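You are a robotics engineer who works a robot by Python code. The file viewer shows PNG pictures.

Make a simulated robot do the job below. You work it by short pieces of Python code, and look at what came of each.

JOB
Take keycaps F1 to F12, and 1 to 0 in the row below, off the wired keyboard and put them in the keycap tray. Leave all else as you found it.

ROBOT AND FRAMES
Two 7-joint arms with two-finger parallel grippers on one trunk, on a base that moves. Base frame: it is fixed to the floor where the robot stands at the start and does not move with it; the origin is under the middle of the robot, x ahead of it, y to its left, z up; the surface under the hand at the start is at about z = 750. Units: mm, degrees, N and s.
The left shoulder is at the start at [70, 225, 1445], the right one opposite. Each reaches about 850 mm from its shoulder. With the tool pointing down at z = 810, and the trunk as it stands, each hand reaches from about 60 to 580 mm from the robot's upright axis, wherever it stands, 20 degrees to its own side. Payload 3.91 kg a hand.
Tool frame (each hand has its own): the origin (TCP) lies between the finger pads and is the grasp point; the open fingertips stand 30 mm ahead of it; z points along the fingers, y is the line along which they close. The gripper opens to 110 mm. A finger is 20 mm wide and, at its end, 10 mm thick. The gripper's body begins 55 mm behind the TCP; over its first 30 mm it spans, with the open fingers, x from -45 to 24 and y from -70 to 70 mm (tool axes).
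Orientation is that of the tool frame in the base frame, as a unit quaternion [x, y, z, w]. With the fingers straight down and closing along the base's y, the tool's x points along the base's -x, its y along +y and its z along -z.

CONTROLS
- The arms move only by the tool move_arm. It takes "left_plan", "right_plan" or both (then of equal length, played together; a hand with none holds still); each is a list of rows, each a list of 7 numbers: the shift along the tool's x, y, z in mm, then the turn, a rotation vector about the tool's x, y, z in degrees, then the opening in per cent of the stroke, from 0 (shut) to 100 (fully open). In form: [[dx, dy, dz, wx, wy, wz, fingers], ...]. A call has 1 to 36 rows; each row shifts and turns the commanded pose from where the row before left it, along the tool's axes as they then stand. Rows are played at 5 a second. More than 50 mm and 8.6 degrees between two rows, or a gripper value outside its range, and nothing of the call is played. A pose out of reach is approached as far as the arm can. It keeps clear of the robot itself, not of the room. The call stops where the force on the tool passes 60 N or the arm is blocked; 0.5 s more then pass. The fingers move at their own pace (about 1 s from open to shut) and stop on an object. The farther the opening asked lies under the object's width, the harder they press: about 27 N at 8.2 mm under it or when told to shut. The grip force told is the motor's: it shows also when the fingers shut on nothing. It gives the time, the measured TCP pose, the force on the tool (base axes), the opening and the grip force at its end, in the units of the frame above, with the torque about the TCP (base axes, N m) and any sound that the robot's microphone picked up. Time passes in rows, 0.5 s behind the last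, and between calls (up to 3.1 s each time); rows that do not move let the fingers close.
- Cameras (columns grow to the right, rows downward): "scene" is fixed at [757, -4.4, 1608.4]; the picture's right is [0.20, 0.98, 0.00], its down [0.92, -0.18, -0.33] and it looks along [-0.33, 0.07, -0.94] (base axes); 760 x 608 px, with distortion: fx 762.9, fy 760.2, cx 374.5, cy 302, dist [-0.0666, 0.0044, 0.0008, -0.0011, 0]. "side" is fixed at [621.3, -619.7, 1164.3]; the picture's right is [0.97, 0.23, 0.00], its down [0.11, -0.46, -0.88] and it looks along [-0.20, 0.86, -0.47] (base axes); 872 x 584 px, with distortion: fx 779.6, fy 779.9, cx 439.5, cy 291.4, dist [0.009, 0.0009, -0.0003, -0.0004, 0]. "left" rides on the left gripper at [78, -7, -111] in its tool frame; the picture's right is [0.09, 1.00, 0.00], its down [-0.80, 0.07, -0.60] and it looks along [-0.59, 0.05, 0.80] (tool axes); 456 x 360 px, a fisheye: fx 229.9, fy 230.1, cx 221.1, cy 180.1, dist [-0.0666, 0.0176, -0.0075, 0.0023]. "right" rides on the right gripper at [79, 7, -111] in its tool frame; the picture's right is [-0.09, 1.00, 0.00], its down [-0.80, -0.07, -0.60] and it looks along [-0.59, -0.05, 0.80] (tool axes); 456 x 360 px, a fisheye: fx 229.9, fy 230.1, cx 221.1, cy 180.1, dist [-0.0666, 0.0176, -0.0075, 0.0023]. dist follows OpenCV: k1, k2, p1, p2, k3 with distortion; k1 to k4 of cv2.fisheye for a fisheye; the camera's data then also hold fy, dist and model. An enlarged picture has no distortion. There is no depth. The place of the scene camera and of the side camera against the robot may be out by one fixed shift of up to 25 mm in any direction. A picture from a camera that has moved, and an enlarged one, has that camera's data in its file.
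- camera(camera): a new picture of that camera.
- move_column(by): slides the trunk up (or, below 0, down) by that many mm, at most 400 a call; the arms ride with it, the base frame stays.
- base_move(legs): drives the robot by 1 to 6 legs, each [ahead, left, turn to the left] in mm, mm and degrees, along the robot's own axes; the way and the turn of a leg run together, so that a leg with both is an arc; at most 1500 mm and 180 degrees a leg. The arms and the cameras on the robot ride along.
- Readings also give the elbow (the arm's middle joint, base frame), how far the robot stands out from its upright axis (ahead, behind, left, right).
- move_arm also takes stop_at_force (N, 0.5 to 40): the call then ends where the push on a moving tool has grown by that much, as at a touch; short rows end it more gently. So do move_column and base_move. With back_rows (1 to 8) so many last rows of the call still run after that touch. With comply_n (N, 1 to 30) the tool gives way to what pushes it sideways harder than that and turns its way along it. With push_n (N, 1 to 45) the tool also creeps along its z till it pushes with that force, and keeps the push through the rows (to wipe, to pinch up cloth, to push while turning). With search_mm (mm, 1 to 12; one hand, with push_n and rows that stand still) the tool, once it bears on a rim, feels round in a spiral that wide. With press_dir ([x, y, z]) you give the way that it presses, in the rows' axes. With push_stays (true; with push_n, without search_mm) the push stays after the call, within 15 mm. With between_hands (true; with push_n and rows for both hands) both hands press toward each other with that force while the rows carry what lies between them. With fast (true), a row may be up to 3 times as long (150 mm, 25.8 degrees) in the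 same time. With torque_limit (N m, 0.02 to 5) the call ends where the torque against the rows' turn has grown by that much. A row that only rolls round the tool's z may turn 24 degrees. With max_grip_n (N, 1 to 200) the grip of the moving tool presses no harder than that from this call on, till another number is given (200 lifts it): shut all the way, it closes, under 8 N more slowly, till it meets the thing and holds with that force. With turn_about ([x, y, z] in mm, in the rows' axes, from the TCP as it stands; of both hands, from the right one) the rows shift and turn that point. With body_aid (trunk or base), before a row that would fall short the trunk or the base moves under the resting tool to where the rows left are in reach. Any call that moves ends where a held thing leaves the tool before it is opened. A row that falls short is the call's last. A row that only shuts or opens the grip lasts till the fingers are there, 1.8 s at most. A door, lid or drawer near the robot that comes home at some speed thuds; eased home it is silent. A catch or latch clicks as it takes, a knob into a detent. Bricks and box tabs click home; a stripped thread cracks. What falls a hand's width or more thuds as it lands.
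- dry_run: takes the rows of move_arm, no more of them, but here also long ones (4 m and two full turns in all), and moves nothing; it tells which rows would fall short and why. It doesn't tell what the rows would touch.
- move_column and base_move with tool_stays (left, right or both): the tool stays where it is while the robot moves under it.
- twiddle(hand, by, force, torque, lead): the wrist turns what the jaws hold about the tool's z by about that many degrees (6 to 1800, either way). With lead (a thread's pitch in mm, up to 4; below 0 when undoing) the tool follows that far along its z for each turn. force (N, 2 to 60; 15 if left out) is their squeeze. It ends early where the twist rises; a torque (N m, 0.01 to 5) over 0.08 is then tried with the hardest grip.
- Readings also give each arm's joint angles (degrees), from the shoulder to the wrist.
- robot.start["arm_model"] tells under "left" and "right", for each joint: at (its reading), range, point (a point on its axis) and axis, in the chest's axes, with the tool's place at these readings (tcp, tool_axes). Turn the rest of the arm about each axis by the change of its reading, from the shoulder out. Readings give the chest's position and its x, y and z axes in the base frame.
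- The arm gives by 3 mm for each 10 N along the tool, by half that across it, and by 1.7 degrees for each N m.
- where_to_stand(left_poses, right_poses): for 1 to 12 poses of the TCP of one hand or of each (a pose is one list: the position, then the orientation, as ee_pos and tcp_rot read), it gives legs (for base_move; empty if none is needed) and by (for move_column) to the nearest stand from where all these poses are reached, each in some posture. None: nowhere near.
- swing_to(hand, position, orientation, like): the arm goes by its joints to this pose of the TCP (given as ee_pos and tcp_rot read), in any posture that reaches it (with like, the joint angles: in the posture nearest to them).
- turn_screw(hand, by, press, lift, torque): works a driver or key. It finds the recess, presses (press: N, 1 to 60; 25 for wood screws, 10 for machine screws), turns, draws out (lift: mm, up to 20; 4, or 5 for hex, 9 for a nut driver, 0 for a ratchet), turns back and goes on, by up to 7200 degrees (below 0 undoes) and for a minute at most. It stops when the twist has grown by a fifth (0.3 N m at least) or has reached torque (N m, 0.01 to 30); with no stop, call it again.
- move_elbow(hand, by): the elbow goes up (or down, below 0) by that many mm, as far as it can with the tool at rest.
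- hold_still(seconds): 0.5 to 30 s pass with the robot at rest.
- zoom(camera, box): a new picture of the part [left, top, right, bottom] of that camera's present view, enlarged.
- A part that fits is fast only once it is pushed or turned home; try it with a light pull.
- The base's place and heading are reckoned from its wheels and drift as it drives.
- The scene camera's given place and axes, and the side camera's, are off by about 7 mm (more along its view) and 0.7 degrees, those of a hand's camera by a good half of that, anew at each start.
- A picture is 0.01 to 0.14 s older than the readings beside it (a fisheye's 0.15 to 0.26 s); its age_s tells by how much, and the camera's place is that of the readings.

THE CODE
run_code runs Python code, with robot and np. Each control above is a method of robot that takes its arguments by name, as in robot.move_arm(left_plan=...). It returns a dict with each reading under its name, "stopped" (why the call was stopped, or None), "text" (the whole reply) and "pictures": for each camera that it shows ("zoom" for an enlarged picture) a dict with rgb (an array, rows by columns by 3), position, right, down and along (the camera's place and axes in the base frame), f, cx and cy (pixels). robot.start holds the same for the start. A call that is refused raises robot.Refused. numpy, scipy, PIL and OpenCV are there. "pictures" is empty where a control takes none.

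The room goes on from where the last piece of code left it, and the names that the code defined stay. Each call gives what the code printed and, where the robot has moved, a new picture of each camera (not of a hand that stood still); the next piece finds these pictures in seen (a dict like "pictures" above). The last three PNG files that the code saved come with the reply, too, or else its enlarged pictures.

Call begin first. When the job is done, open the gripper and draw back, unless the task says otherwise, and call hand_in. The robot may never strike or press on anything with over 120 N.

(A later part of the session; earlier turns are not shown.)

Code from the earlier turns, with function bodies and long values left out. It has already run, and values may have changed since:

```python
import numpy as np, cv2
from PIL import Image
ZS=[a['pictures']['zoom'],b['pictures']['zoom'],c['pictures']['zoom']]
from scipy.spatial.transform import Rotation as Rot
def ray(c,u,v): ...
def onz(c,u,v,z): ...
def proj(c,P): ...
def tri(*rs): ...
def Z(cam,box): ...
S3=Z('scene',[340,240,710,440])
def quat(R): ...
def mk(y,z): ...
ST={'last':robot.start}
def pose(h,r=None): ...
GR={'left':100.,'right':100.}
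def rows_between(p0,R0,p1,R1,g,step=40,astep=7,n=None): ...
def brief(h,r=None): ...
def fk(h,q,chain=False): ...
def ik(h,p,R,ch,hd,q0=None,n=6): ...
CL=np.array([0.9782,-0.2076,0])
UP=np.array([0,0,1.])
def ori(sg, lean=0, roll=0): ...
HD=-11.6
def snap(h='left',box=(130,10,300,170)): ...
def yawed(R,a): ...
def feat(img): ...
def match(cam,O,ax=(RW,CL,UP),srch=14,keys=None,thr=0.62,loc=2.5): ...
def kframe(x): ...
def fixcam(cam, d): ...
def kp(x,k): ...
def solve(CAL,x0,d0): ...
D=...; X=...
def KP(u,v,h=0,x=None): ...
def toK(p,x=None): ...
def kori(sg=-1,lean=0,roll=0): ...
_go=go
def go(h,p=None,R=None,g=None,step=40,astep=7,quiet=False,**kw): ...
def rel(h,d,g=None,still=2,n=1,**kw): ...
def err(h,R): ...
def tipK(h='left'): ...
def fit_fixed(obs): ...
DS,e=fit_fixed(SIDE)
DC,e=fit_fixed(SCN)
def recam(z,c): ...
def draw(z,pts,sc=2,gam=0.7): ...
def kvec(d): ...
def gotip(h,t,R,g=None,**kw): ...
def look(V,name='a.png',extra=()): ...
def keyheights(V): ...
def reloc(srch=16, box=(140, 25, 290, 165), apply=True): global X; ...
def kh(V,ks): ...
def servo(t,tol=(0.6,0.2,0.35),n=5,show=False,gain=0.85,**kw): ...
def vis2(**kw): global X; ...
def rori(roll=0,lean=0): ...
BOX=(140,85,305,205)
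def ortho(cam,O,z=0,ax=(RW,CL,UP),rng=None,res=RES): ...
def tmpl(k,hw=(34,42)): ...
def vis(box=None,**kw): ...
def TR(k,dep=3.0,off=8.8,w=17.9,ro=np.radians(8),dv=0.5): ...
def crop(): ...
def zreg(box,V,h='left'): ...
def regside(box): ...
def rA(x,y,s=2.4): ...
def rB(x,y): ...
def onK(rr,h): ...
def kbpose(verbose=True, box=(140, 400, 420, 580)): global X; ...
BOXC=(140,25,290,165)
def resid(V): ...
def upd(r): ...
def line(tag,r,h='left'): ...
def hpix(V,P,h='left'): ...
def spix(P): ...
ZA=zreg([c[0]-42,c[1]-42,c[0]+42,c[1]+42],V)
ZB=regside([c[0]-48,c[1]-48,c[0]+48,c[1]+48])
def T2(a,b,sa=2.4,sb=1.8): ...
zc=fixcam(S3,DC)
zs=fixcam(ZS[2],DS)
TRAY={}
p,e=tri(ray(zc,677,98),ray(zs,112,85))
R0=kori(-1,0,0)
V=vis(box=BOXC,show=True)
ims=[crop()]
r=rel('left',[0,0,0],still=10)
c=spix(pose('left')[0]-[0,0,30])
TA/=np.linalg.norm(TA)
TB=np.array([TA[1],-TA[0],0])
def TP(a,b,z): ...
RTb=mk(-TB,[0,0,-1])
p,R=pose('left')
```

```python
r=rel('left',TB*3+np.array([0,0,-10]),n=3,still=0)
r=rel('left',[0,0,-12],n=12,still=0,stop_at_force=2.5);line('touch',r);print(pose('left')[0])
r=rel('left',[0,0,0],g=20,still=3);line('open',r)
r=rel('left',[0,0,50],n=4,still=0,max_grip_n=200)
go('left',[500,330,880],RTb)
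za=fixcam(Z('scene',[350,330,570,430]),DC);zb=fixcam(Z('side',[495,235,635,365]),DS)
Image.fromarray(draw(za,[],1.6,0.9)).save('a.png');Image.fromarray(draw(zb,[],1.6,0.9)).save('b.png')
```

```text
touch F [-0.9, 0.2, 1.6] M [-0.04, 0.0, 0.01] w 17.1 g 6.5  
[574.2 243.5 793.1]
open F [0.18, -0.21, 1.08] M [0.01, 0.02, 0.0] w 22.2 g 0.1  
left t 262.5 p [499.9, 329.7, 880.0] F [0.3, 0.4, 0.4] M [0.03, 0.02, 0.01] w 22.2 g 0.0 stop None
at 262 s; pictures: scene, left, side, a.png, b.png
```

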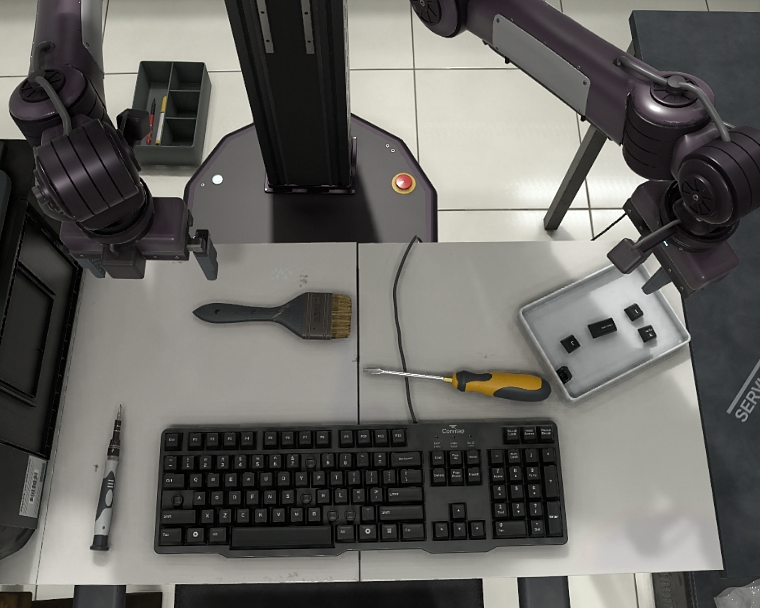

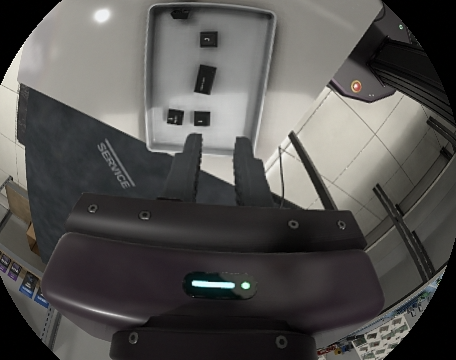

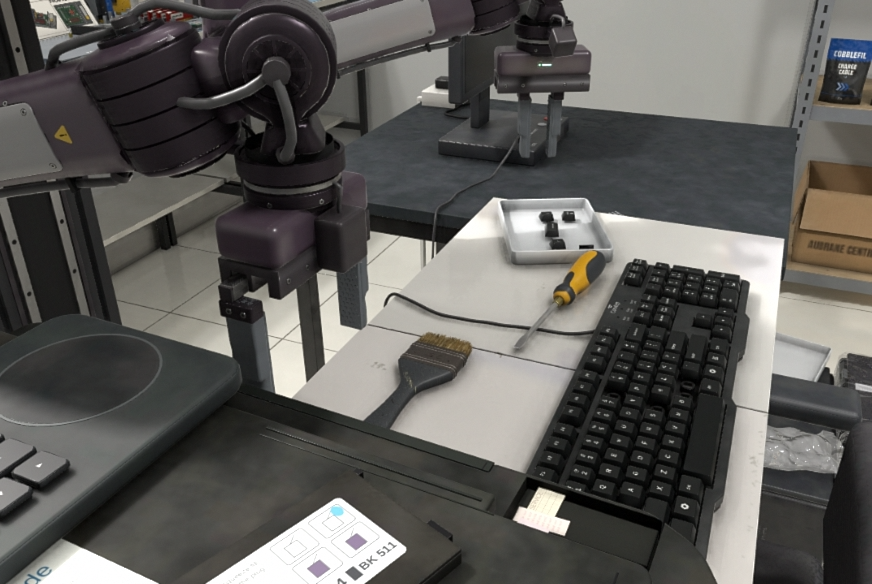

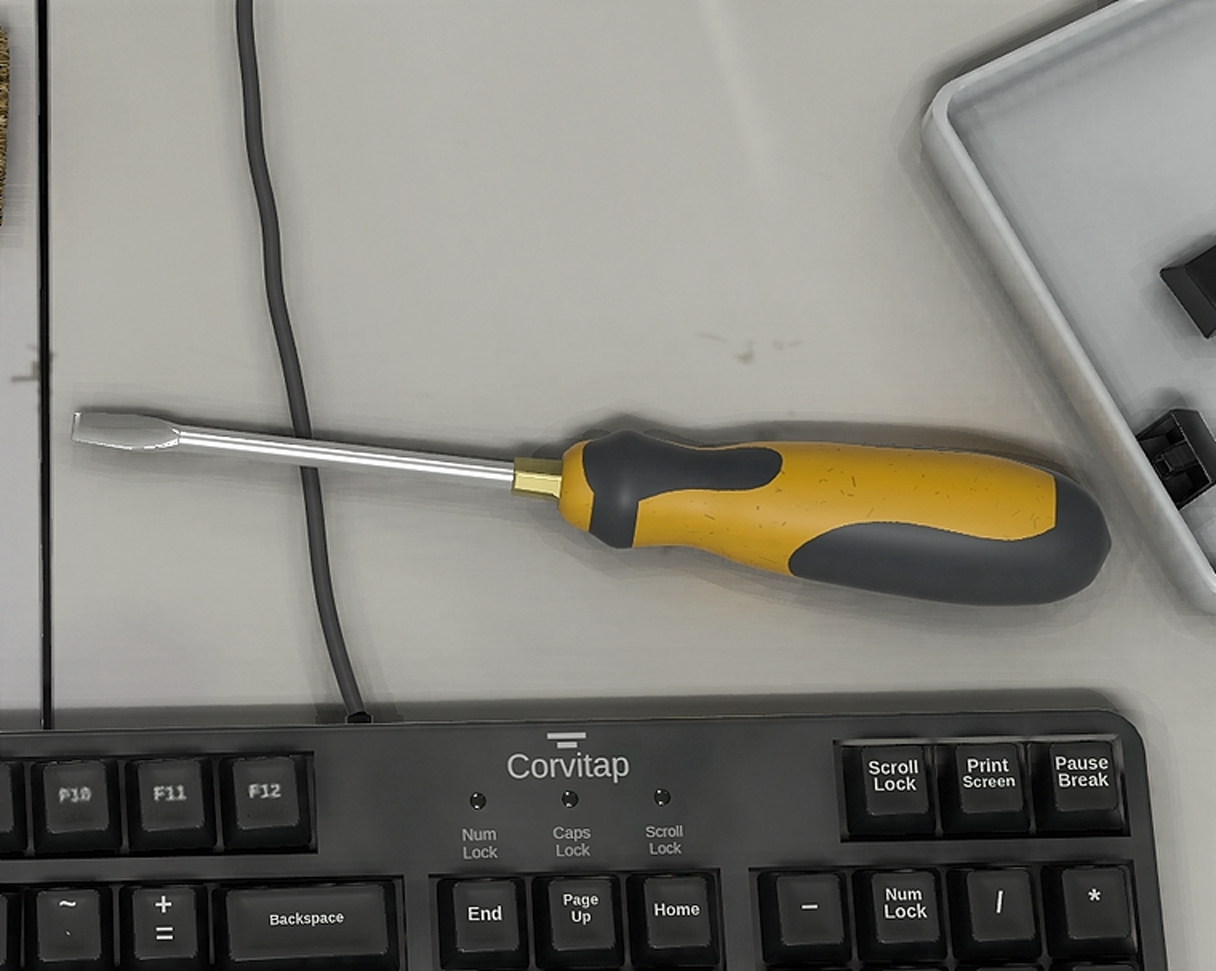

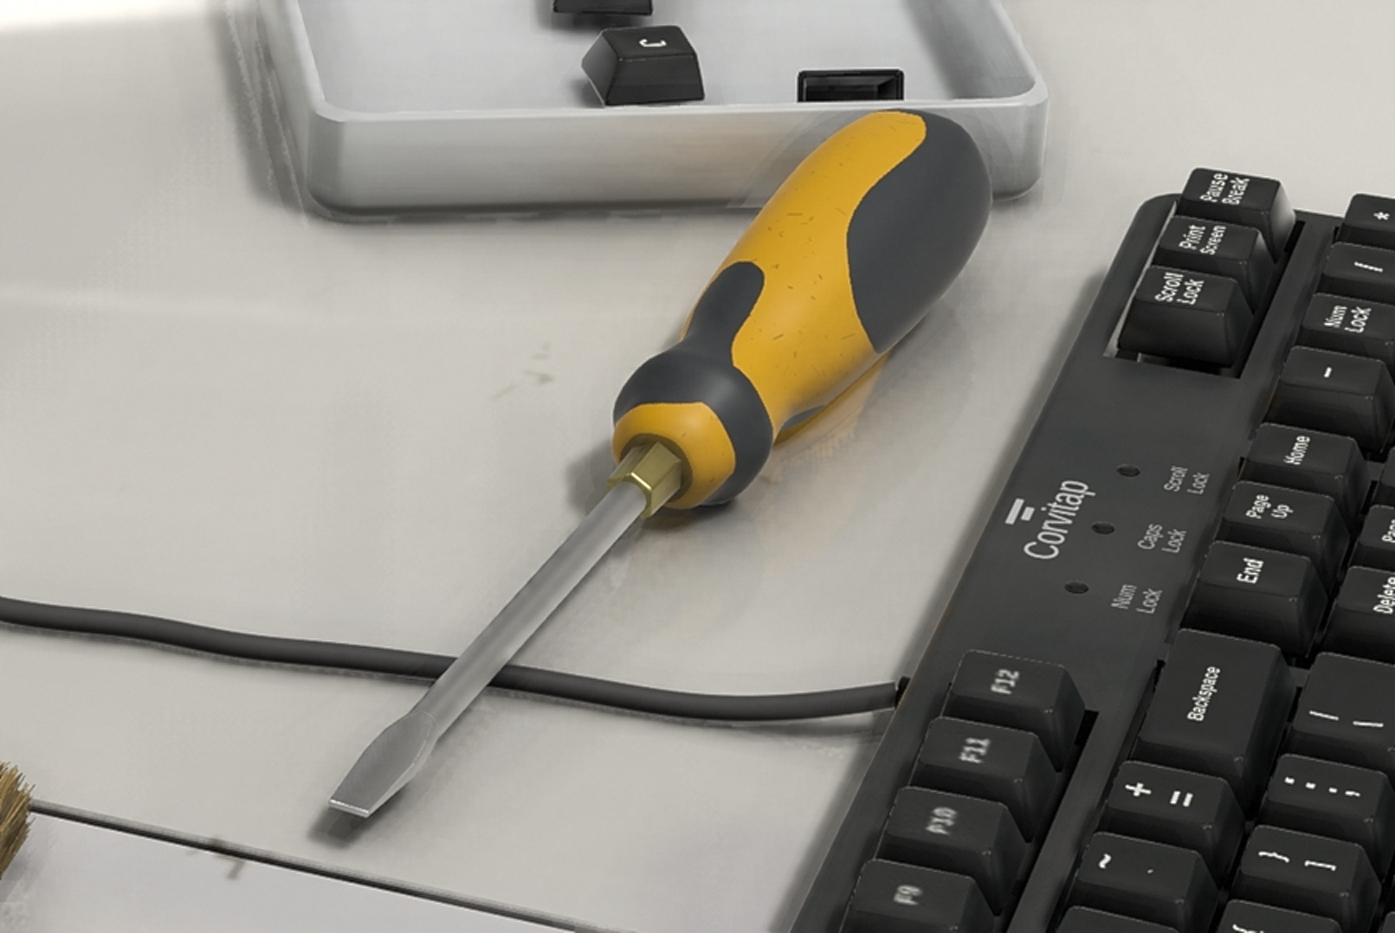

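```python
def rs(z,x,y,s): return ray(z,(x+.5)/s-.5,(y+.5)/s-.5)
t1,e1=tri(rs(za,77,412,1.6),rs(zb,331,803,1.6));t2,e2=tri(rs(za,73,441,1.6),rs(zb,368,812,1.6));hx,e3=tri(rs(za,514,474,1.6),rs(zb,632,496,1.6))
print(t1,e1,t2,e2,hx,e3)
SD_TIP=(t1+t2)/2;SD_DIR=SD_TIP-hx;print(np.linalg.norm(SD_DIR));SD_DIR/=np.linalg.norm(SD_DIR);print(SD_TIP,SD_DIR)
for n,uv,z in (('end',(1111,545),766),('bulge a',(628,431),762),('bulge b',(622,548),762),('neck a',(700,446),763),('neck b',(688,547),763),('mid a',(830,442),764),('mid b',(815,582),764),('w a',(980,457),765),('w b',(965,603),765)):
    o,d=rs(za,*uv,1.6);p=o+d*(z-o[2])/d[2];s=(SD_TIP-p)@SD_DIR;print(n,p,'s',round(s,1),'lat',round(float(np.cross(SD_DIR,p-SD_TIP)[2]),1))
CH=np.array(ST['last']['chest position']);print(CH)
def grip_R(s,ywide,beta,gamma=0,flip=1):
    # s: shaft direction, ywide: blade's width direction; tool z is beta from the shaft, turned gamma about it
    s=s/np.linalg.norm(s);y=ywide-s*(ywide@s);y/=np.linalg.norm(y);n=np.cross(s,y)
    if n[2]>0:n=-n
    G=Rot.from_rotvec(s*gamma,degrees=True).as_matrix();n=G@n
    z=np.cos(np.radians(beta))*s+np.sin(np.radians(beta))*n
    x=-(s-z*(s@z));x/=np.linalg.norm(x);x*=flip
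    return np.stack([x,np.cross(z,x),z],1)
yw=np.cross(UP,SD_DIR)
for beta in (90,60,50):
  for gam in (0,25,-25):
   for flip in (1,-1):
    R=grip_R(SD_DIR,yw,beta,gam,flip);p=SD_TIP-SD_DIR*140-R[:,2]*15
    q,e,el=ik('right',p,R,CH+[0,0,-60],HD,n=2);print(beta,gam,flip,R[:,2],q.round(0),round(e,1))
```

```text
[522.28  15.26 757.41] [0.05, 0.05] [527.95  13.31 757.77] [0.32, 0.32] [553.56 101.12 762.69] [0.23, 0.23]
91.5207123353887
[525.11  14.29 757.59] [-0.31 -0.95 -0.06]
end [591.31 217.25 766.  ] s 213.6 lat -0.3
bulge a [548.65 126.42 762.  ] s 114.0 lat -12.5
bulge b [572.5  119.62 762.  ] s 114.9 lat 12.2
neck a [554.76 140.14 763.  ] s 128.9 lat -11.0
neck b [575.02 132.79 763.  ] s 128.3 lat 10.5
mid a [559.16 166.53 764.  ] s 155.4 lat -15.0
mid b [587.14 156.4  764.  ] s 154.5 lat 14.7
w a [568.22 195.9  765.  ] s 186.1 lat -15.6
w b [597.23 185.14 765.  ] s 184.9 lat 15.3
[  74.7  -13.2 1279.6]
90 0 1 [ 0.02  0.05 -1.  ] [ 29. -23. -47.  54. -24. -74. 172.] 43.0
90 0 -1 [ 0.02  0.05 -1.  ] [ 43. -23. -54.  43. -52. -61.  25.] 39.8
90 25 1 [ 0.42 -0.08 -0.9 ] [ 34. -23. -71.  52.  -3. -74. 172.] 11.8
90 25 -1 [ 0.42 -0.08 -0.9 ] [ 37. -23. -72.  51. -13. -73.   3.] 11.0
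90 -25 1 [-0.39  0.18 -0.9 ] [ 28. -23. -32.  50. -40. -70. 172.] 93.6
90 -25 -1 [-0.39  0.18 -0.9 ] [  78.  -23. -122.   41.  -44.   33.   88.] 71.4
60 0 1 [-0.14 -0.43 -0.89] [ 31. -23. -60.  54. -11. -88. 165.] 101.5
60 0 -1 [-0.14 -0.43 -0.89] [ 31. -23. -60.  54. -11. -88. -15.] 101.5
60 25 1 [ 0.21 -0.55 -0.81] [ 35. -23. -76.  53.   0. -87. 172.] 81.3
60 25 -1 [ 0.21 -0.55 -0.81] [ 36. -23. -76.  52.  -5. -87.  -2.] 81.2
60 -25 1 [-0.49 -0.32 -0.81] [ 27. -23. -49.  56. -12. -92. 151.] 139.1
60 -25 -1 [-0.49 -0.32 -0.81] [ 27. -23. -49.  56. -12. -92. -29.] 139.2
50 0 1 [-0.19 -0.57 -0.8 ] [ 32. -23. -63.  54.  -6. -93. 160.] 121.5
50 0 -1 [-0.19 -0.57 -0.8 ] [ 32. -23. -63.  54.  -6. -93. -20.] 121.6
50 25 1 [ 0.12 -0.67 -0.73] [ 36. -23. -77.  53.   1. -91. 172.] 104.7
50 25 -1 [ 0.12 -0.67 -0.73] [ 36. -23. -77.  52.  -3. -91.  -4.] 104.7
50 -25 1 [-0.5  -0.47 -0.73] [ 28. -23. -54.  56.  -4. -97. 142.] 153.0
50 -25 -1 [-0.5  -0.47 -0.73] [ 28. -23. -54.  56.  -4. -96. -38.] 153.1
at 262 s; pictures: none, as the robot has not moved
```

```python
kbpose()
def sdir(yaw,alpha):
    # shaft direction: yaw>0 points toward +RW (handle to the robot's right)
    O,ax=kframe(X);c=ax[1].copy();c[2]=0;c/=np.linalg.norm(c)
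    h=Rot.from_euler('z',yaw,degrees=True).as_matrix()@c
    return h*np.cos(np.radians(alpha))-UP*np.sin(np.radians(alpha))
def sdpose(tip,yaw,alpha,beta=45,sg=170,zc=12,gam=0):
    s=sdir(yaw,alpha);R=grip_R(s,np.cross(UP,s),beta,gam,1);return tip-s*sg-R[:,2]*zc,R
for beta in (45,55):
  for tip,yaw,al in ((KP(318,-25,-17),10,3),(KP(330,-25,-17),20,3),(KP(0,-10,-8),0,18),(KP(120,-10,-8),5,18),(KP(221,-10,-8),15,18),(KP(221,-10,-8),0,18),(KP(-7,15,-8),0,18)):
    p,R=sdpose(tip,yaw,al,beta);q,e,el=ik('right',p,R,CH,HD,n=2);print(beta,toK(tip).round(0),yaw,'tcp',p.round(0),q.round(0),round(e,1),'elbow',el.round(0),'wrist',(p-190*R[:,2]).round(0))
```

```text
kb 54 [ 0.16  0.22 -0.01] 0.18 off start [-1.56  5.74] [-1.81 -8.43]
45 [318. -25. -17.] 10 tcp [425. 135. 776.] [  25.  -12. -107.   66.   41.  -69.   56.] 0.0 elbow [ 228. -190. 1017.] wrist [298. 134. 918.]
45 [330. -25. -17.] 20 tcp [430. 116. 776.] [ 17.  -5. -95.  73.  43. -56.  34.] 0.0 elbow [ 189. -222.  996.] wrist [305.  93. 918.]
45 [ -0. -10.  -8.] 0 tcp [ 401. -152.  829.] [  1.  33. -64. 117.  36. -74.  31.] 0.0 elbow [  80. -394. 1019.] wrist [ 316. -138.  999.]
45 [120. -10.  -8.] 5 tcp [419. -48. 830.] [ 19.  22. -80. 108.  24. -81.  50.] 0.0 elbow [ 169. -357. 1011.] wrist [333. -42. 999.]
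45 [221. -10.  -8.] 15 tcp [436.  22. 830.] [ 22.  12. -78.  99.  -2. -79.  65.] 0.0 elbow [ 199. -314. 1006.] wrist [ 350.   14. 1000.]
45 [221. -10.  -8.] 0 tcp [437.  66. 830.] [ 26.   1. -84.  89.   4. -87.  79.] 0.0 elbow [ 231. -259. 1012.] wrist [ 352.   80. 1000.]
45 [-7. 15. -8.] 0 tcp [ 425. -163.  829.] [ -4.  28. -53. 115.  32. -73.  24.] 0.0 elbow [  64. -368. 1006.] wrist [ 339. -149.  998.]
55 [318. -25. -17.] 10 tcp [427. 135. 778.] [ 26. -10. -96.  70.  16. -74.  70.] 0.0 elbow [ 235. -203. 1018.] wrist [326. 134. 939.]
55 [330. -25. -17.] 20 tcp [432. 116. 778.] [ 23.  -3. -91.  77.  18. -68.  54.] 0.0 elbow [ 217. -234. 1006.] wrist [333.  98. 939.]
55 [ -0. -10.  -8.] 0 tcp [ 403. -153.  830.] [ -6.  23. -37. 116. -28. -83.  68.] 0.0 elbow [  59. -347.  999.] wrist [ 348. -144. 1012.]
55 [120. -10.  -8.] 5 tcp [421. -49. 831.] [  7.  15. -59. 106.   1. -87.  52.] 0.0 elbow [ 128. -314.  989.] wrist [ 365.  -44. 1012.]
55 [221. -10.  -8.] 15 tcp [438.  22. 831.] [ 12.   5. -62.  96. -11. -85.  56.] 0.0 elbow [ 164. -268.  988.] wrist [ 382.   17. 1013.]
55 [221. -10.  -8.] 0 tcp [439.  65. 831.] [ 18.  -3. -70.  87.  -0. -89.  69.] 0.0 elbow [ 197. -233.  998.] wrist [ 384.   75. 1013.]
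55 [-7. 15. -8.] 0 tcp [ 426. -164.  830.] [ -6.  19. -32. 113. -30. -83.  64.] 0.0 elbow [  67. -331.  993.] wrist [ 372. -155. 1012.]
at 262 s; pictures: 442_zoom.png
```

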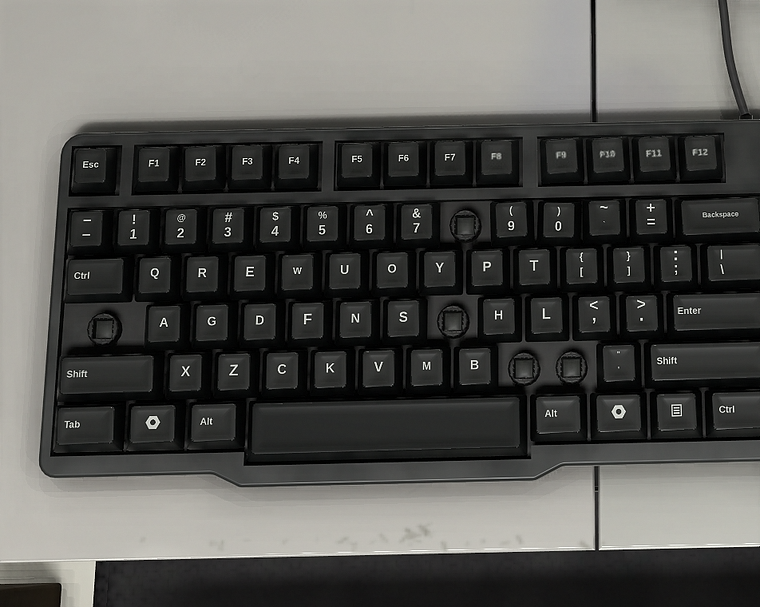

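```python
hd=np.array([SD_DIR[0],SD_DIR[1],0]);hd/=np.linalg.norm(hd)
yL=np.cross(UP,hd)
if yL@CL<0:yL=-yL
RPICK=mk(yL,[0,0,-1]);PG=SD_TIP-SD_DIR*150;print(PG,RPICK[:,0])
go('left',[520,230,900],rori(0),g=39);go('left',[PG[0],PG[1],880],RPICK);print(ST['last']['left_joint angles'])
go('left',[PG[0],PG[1],822],RPICK);rel('left',[0,0,0],still=3)
z=fixcam(Z('left',[130,50,310,205]),D)
Image.fromarray(draw(z,[SD_TIP-SD_DIR*s for s in (114,150,185,213)],2,0.9)).save('a.png')
print(pose('left')[0])
```

```text
[571.74 156.61 765.94] [0.31 0.95 0.  ]
left t 265.2 p [512.4, 267.2, 892.9] F [-0.2, -0.5, -0.4] M [-0.02, -0.05, 0.0] w 43.3 g 0.0 stop None
  !! left hand out of reach, approached as far as the arm can: row 11 (row 11: the arm would meet the robot's body; short by 5.0 mm and 5.0 degrees)
left t 265.5 p [512.4, 267.6, 893.2] F [-0.1, 0.3, -0.6] M [0.01, 0.01, 0.03] w 43.3 g 0.1 stop None
  !! left hand out of reach, approached as far as the arm can: row 1 (row 1: the arm would meet the robot's body; short by 6.0 mm and 7.0 degrees)
[0.4, -10.9, 35.4, 115.2, -26.0, -111.3, 36.3]
left t 265.8 p [512.5, 267.6, 893.2] F [0.9, -0.2, 0.1] M [0.01, 0.0, -0.01] w 43.3 g 0.0 stop None
  !! left hand out of reach, approached as far as the arm can: row 1 (row 1: the arm would meet the robot's body; short by 7.0 mm and 7.0 degrees)
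[512.5 267.6 893.2]
at 267 s; pictures: scene, left, side, a.png
```

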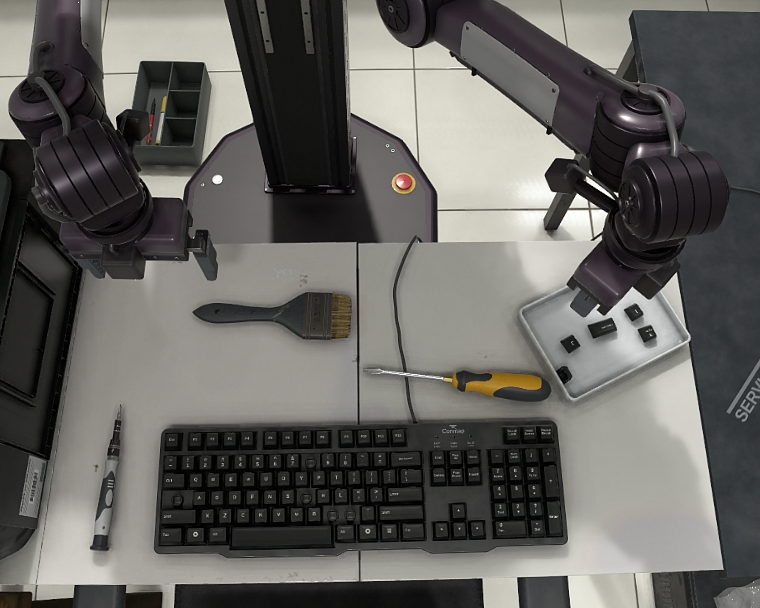

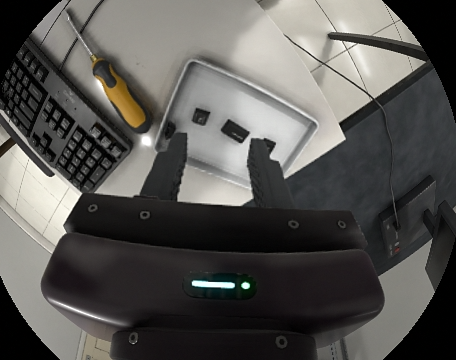

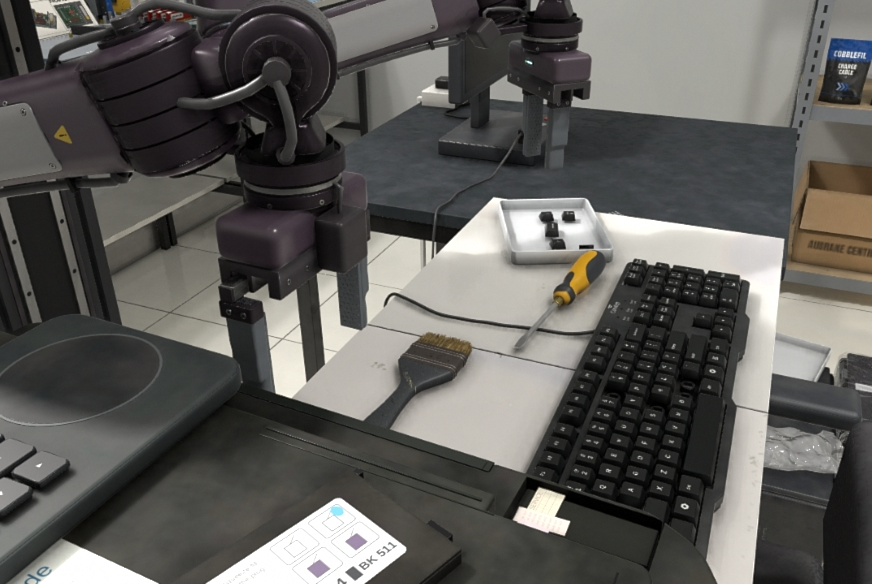

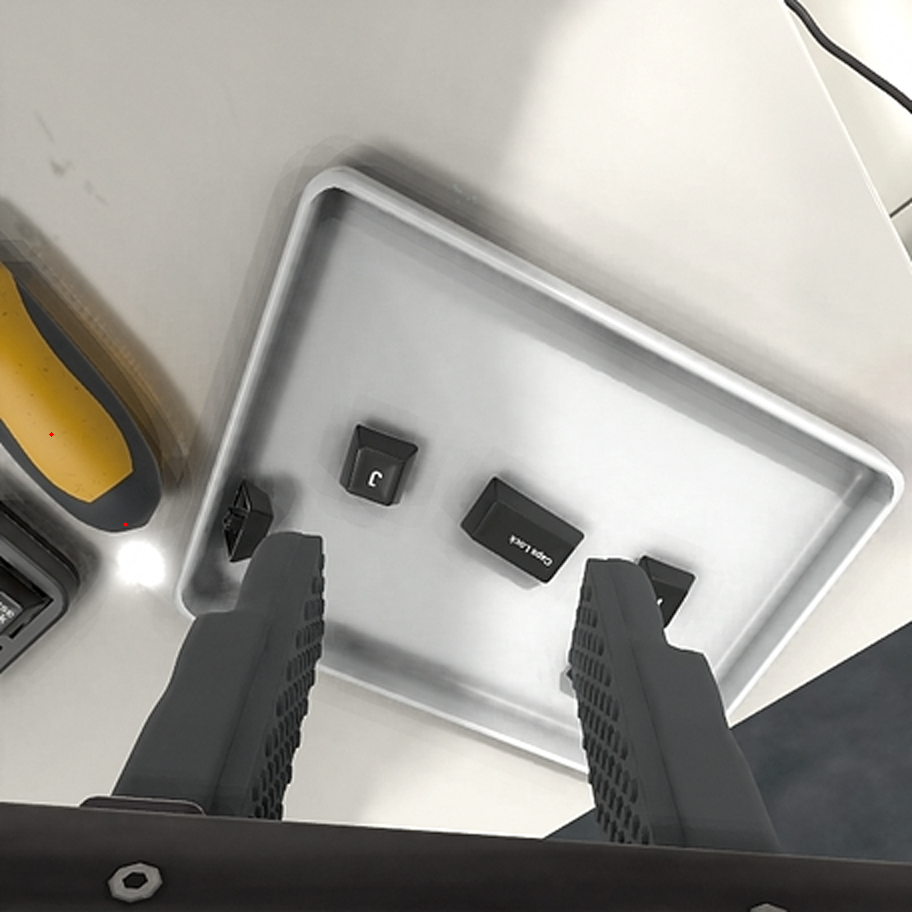

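```python
def go(h,p=None,R=None,g=None,step=40,astep=7,quiet=False,ok=False,**kw):
    r=_go(h,p,R,g,step,astep,quiet,**kw)
    bad=[l for l in r['text'].split('\n') if 'out of reach' in l]
    if bad:
        print('  !!',bad,r[h+'_joint angles'])
        if not ok: raise RuntimeError('short')
    return r
go('left',[585,170,845]);print(ST['last']['left_joint angles'])
go('left',[585,165,840],rori(0));print(ST['last']['left_joint angles'])
go('left',[PG[0],PG[1],835],RPICK);print(ST['last']['left_joint angles'])
go('left',[PG[0],PG[1],820],RPICK);rel('left',[0,0,0],still=3)
z=fixcam(Z('left',[130,50,310,205]),D)
Image.fromarray(draw(z,[SD_TIP-SD_DIR*s for s in (114,150,185,213)],2,0.9)).save('a.png')
print(pose('left')[0])
```

```text
left t 268.0 p [581.6, 171.3, 845.9] F [1.0, 0.6, 0.0] M [-0.01, -0.01, -0.02] w 43.3 g 0.1 stop None
[5.3, -3.4, 16.1, 97.4, -22.4, -102.7, 53.9]
left t 269.3 p [586.9, 165.1, 841.0] F [0.0, -0.1, 0.4] M [-0.01, -0.02, 0.0] w 43.3 g 0.0 stop None
  !! ["left hand out of reach, approached as far as the arm can: row 6 (row 6: the arm would meet the robot's body; short by 2.0 mm and 6.0 degrees)"] [7.3, -4.9, 19.0, 94.8, -34.8, -102.3, 30.3]
Traceback (most recent call last):
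  File "code49", line 10, in <module>
    go('left',[585,165,840],rori(0));print(ST['last']['left_joint angles'])
    ~~^^^^^^^^^^^^^^^^^^^^^^^^^^^^^^
  File "code49", line 7, in go
    if not ok: raise RuntimeError('short')
               ^^^^^^^^^^^^^^^^^^^^^^^^^^^
RuntimeError: short
at 269 s; pictures: scene, left, side
```

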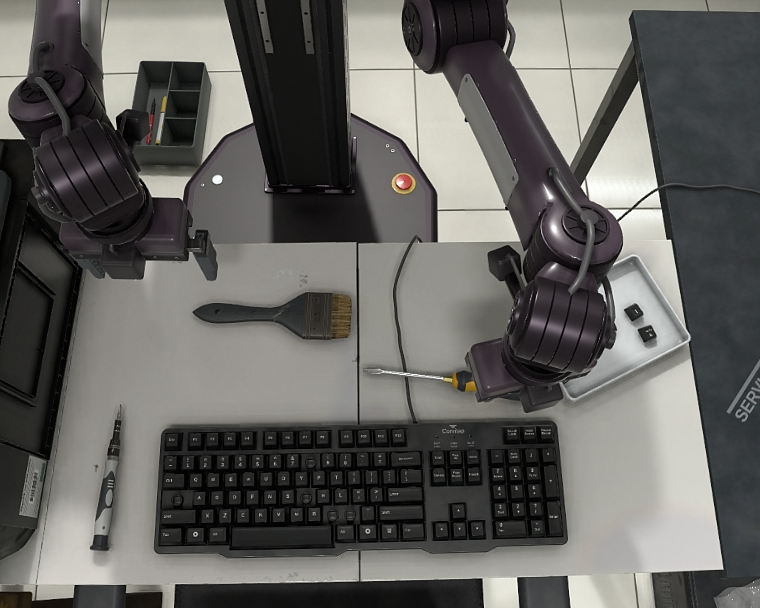

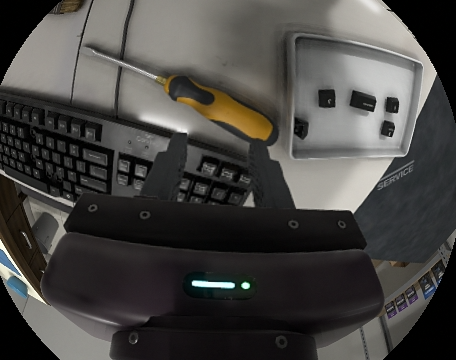

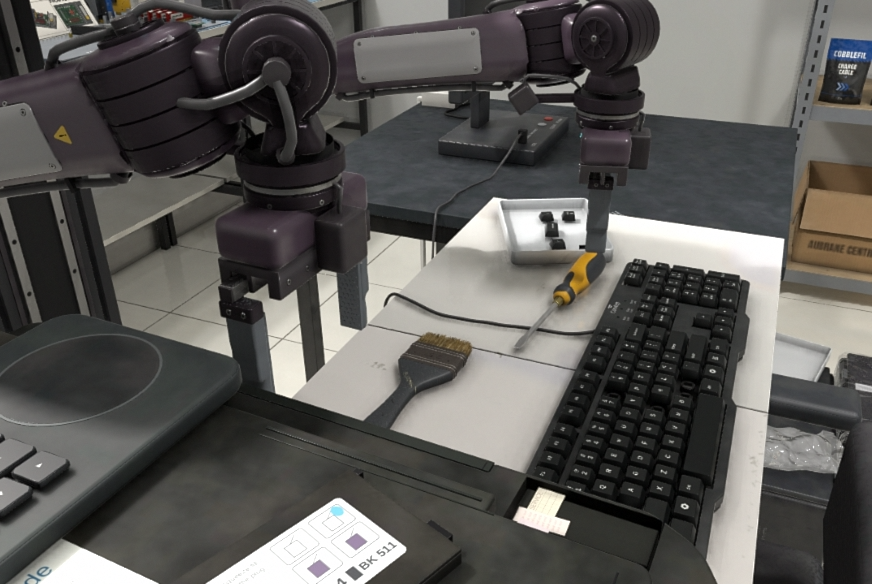

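```python
r=upd(robot.move_column(by=80))
go('left',[585,165,835]);print(ST['last']['left_joint angles'])
go('left',[585,165,835],rori(0));print(ST['last']['left_joint angles'])
go('left',[PG[0],PG[1],835],RPICK);print(ST['last']['left_joint angles'])
go('left',[PG[0],PG[1],820],RPICK);rel('left',[0,0,0],still=3)
z=fixcam(Z('left',[130,50,310,205]),D)
Image.fromarray(draw(z,[SD_TIP-SD_DIR*s for s in (114,150,185,213)],2,0.9)).save('a.png')
print(pose('left')[0])
```

```text
left t 272.0 p [585.5, 164.3, 836.8] F [0.1, -0.4, 0.1] M [0.0, 0.01, 0.0] w 43.3 g 0.1 stop None
[5.4, 2.9, 11.9, 81.5, -33.4, -86.9, 36.0]
left t 272.8 p [585.0, 165.8, 833.9] F [-0.4, 0.2, -1.1] M [0.03, 0.03, -0.03] w 43.3 g 0.1 stop None
[6.0, 3.8, 12.2, 80.4, -39.1, -85.8, 28.8]
left t 276.4 p [572.6, 155.6, 836.1] F [-0.7, 0.4, 0.0] M [0.02, -0.01, 0.01] w 43.3 g 0.1 stop None
[9.7, 10.2, 7.5, 75.9, -71.0, -80.9, -35.2]
left t 277.1 p [573.5, 156.2, 820.0] F [-0.2, -0.2, 0.2] M [0.0, 0.0, 0.02] w 43.3 g 0.0 stop None
[573.2 155.7 820. ]
at 278 s; pictures: scene, right, left, side, a.png
```

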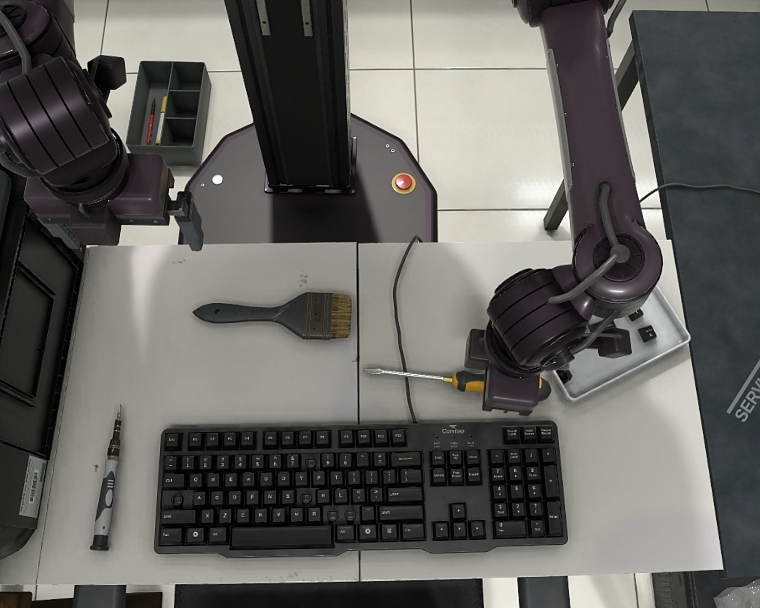

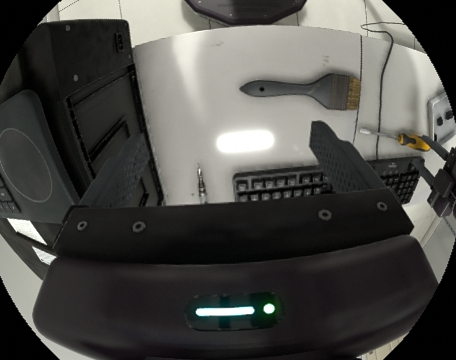

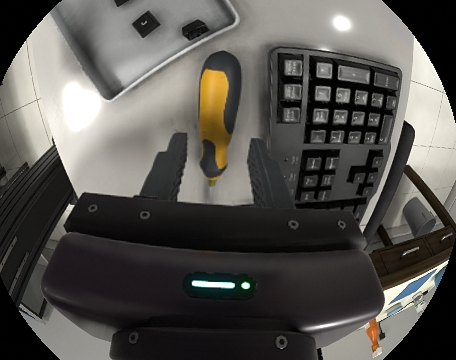

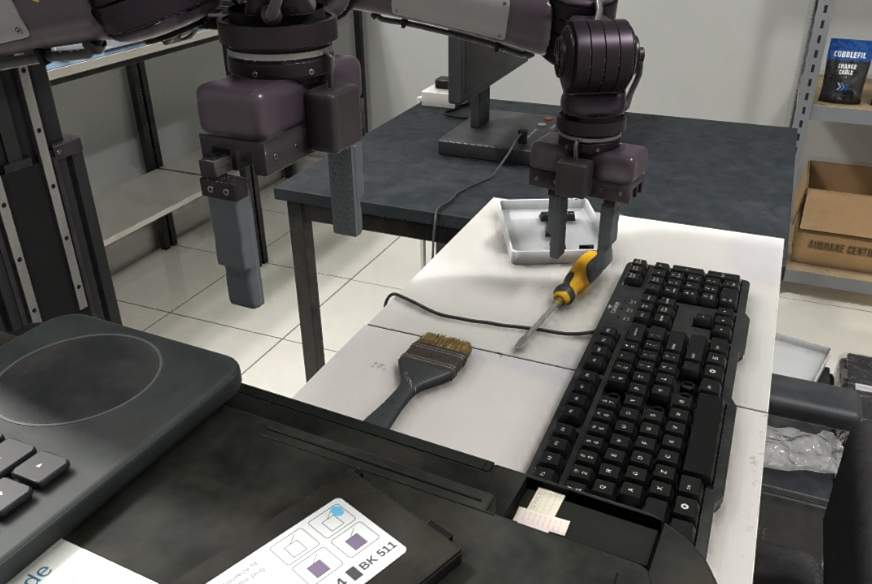

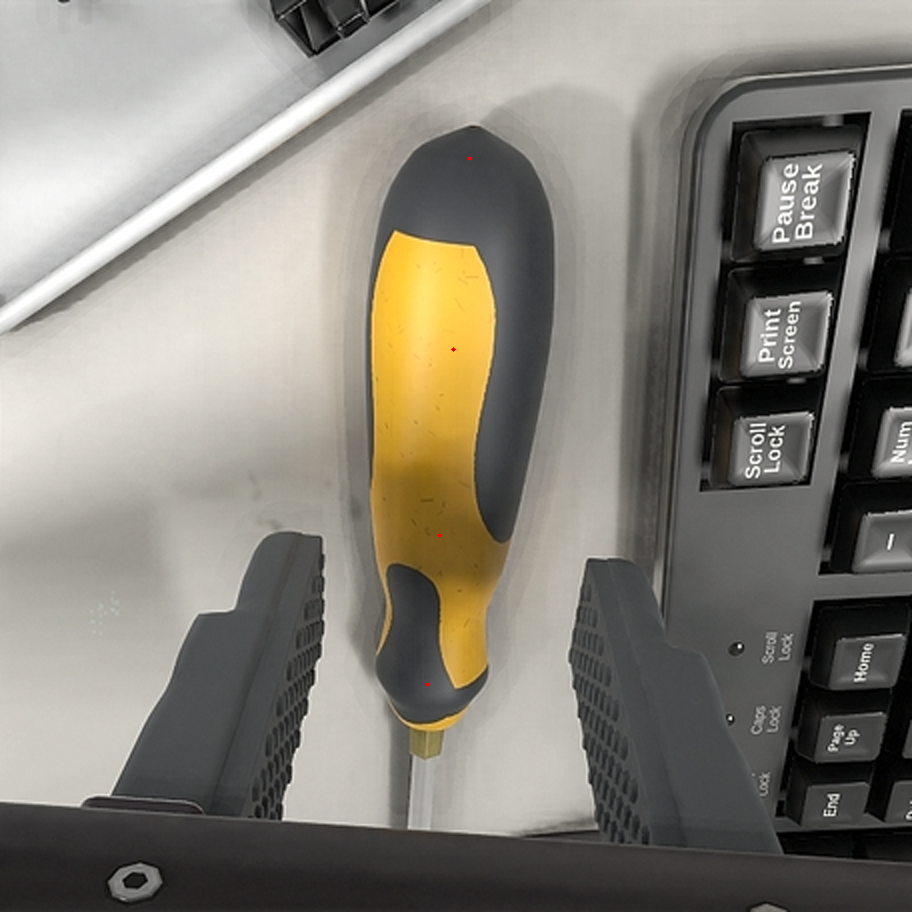

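```python
PG=SD_TIP-SD_DIR*155;PGT=np.array([PG[0],PG[1],784.])
go('left',PGT,RPICK,step=8,stop_at_force=6)
PICK_POSE=pose('left')
GR['left']=0;r=upd(robot.move_arm(left_plan=[[0,0,0,0,0,0,0]],max_grip_n=200));line('grip',r)
r=rel('left',[0,0,55],n=6,still=2);line('lift',r)
d2=sdir(20,0);ang=np.degrees(np.arctan2(d2[1],d2[0])-np.arctan2(hd[1],hd[0]));print(ang)
RREL=yawed(RPICK,ang);TREL=KP(330,-32,0);PREL=TREL-d2*155;PREL[2]=784;print(PREL)
p0,Rr=pose('left')
rows=rows_between(p0,Rr,PREL+[0,0,45],RREL,0,step=30,astep=7)
print(robot.dry_run(left_plan=rows)['text'])
```

```text
left t 280.0 p [573.1, 162.7, 783.7] F [-0.5, -0.1, 0.2] M [0.02, -0.02, -0.02] w 43.3 g 0.0 stop None
grip F [0.11, 0.39, -0.13] M [0.02, -0.02, 0.02] w 32.3 g 27.4  
lift F [-0.03, -0.04, -0.55] M [0.01, -0.03, 0.01] w 32.3 g 26.3  
118.72724078127908
[445.89 121.16 784.  ]
every row is in reach
at 283 s; pictures: scene, left, side
```

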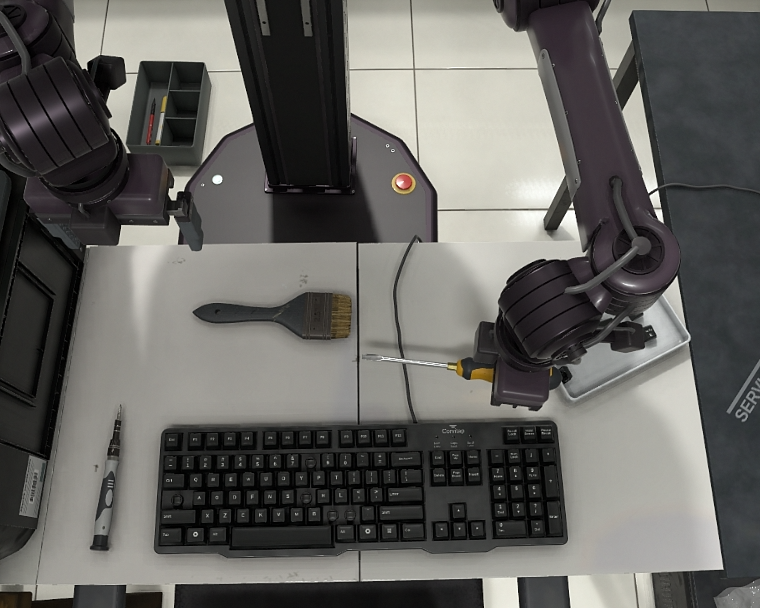

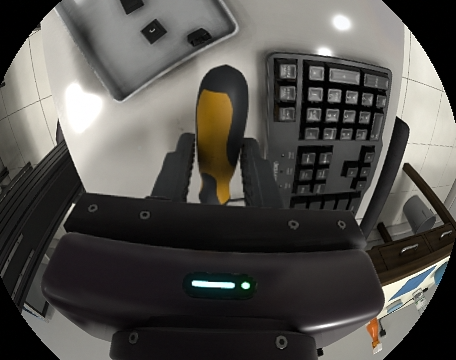

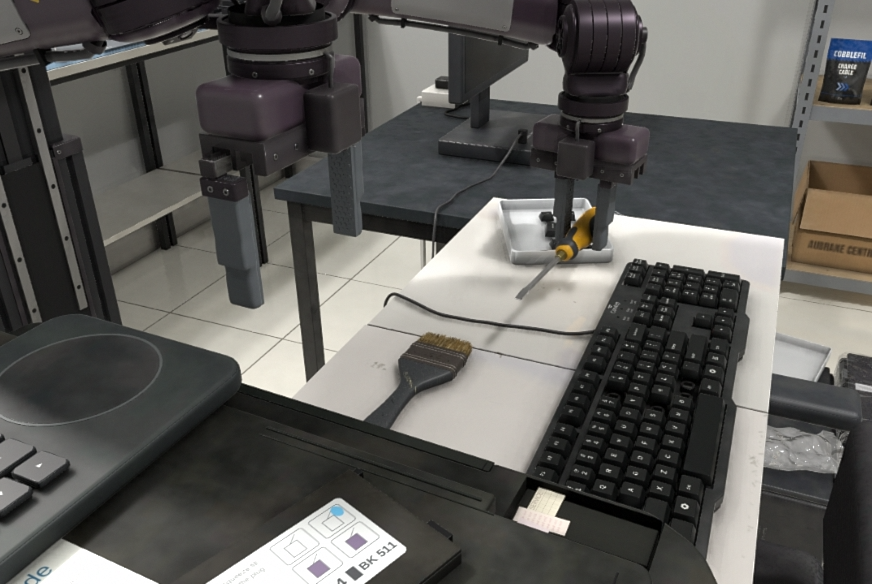

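```python
TREL=KP(352,-34,0);PREL=TREL-d2*155;PREL[2]=784;print(PREL)
go('left',PREL+[0,0,50],RREL,step=25,astep=6)
go('left',PREL+[0,0,8],RREL,step=10)
r=go('left',PREL+[0,0,-3],RREL,step=1.5,stop_at_force=3)
REL_POSE=pose('left')
r=rel('left',[0,0,0],g=38,still=4);line('open',r)
r=rel('left',[0,0,60],n=5,still=0)
go('left',[560,300,860],RREL)
za=fixcam(Z('scene',[400,240,580,430]),DC);zb=fixcam(Z('side',[420,205,620,325]),DS)
Image.fromarray(draw(za,[],1.6,0.9)).save('a.png');Image.fromarray(draw(zb,[],1.6,0.9)).save('b.png')
```

```text
[447.52 143.21 784.  ]
left t 287.9 p [448.1, 144.5, 833.8] F [0.3, 0.9, -0.7] M [0.0, 0.0, 0.03] w 32.3 g 27.1 stop None
left t 289.3 p [447.8, 143.4, 791.6] F [0.0, -0.2, -0.1] M [0.02, -0.04, -0.02] w 32.3 g 26.7 stop None
left t 291.7 p [448.0, 143.5, 783.5] F [0.1, 0.6, -0.1] M [-0.02, -0.02, 0.01] w 32.3 g 26.9 stop stopped in row 8 (left hand): the force on the tool changed by as much as was asked; the commanded pose now lies on the row's line, as far along as the tool got
open F [-0.07, 0.21, -0.31] M [0.01, -0.03, -0.01] w 42.2 g 0.1  
left t 296.2 p [559.5, 297.4, 856.8] F [-0.6, 0.1, -0.1] M [0.0, 0.05, 0.01] w 42.2 g 0.1 stop None
at 296 s; pictures: scene, left, side, a.png, b.png
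```

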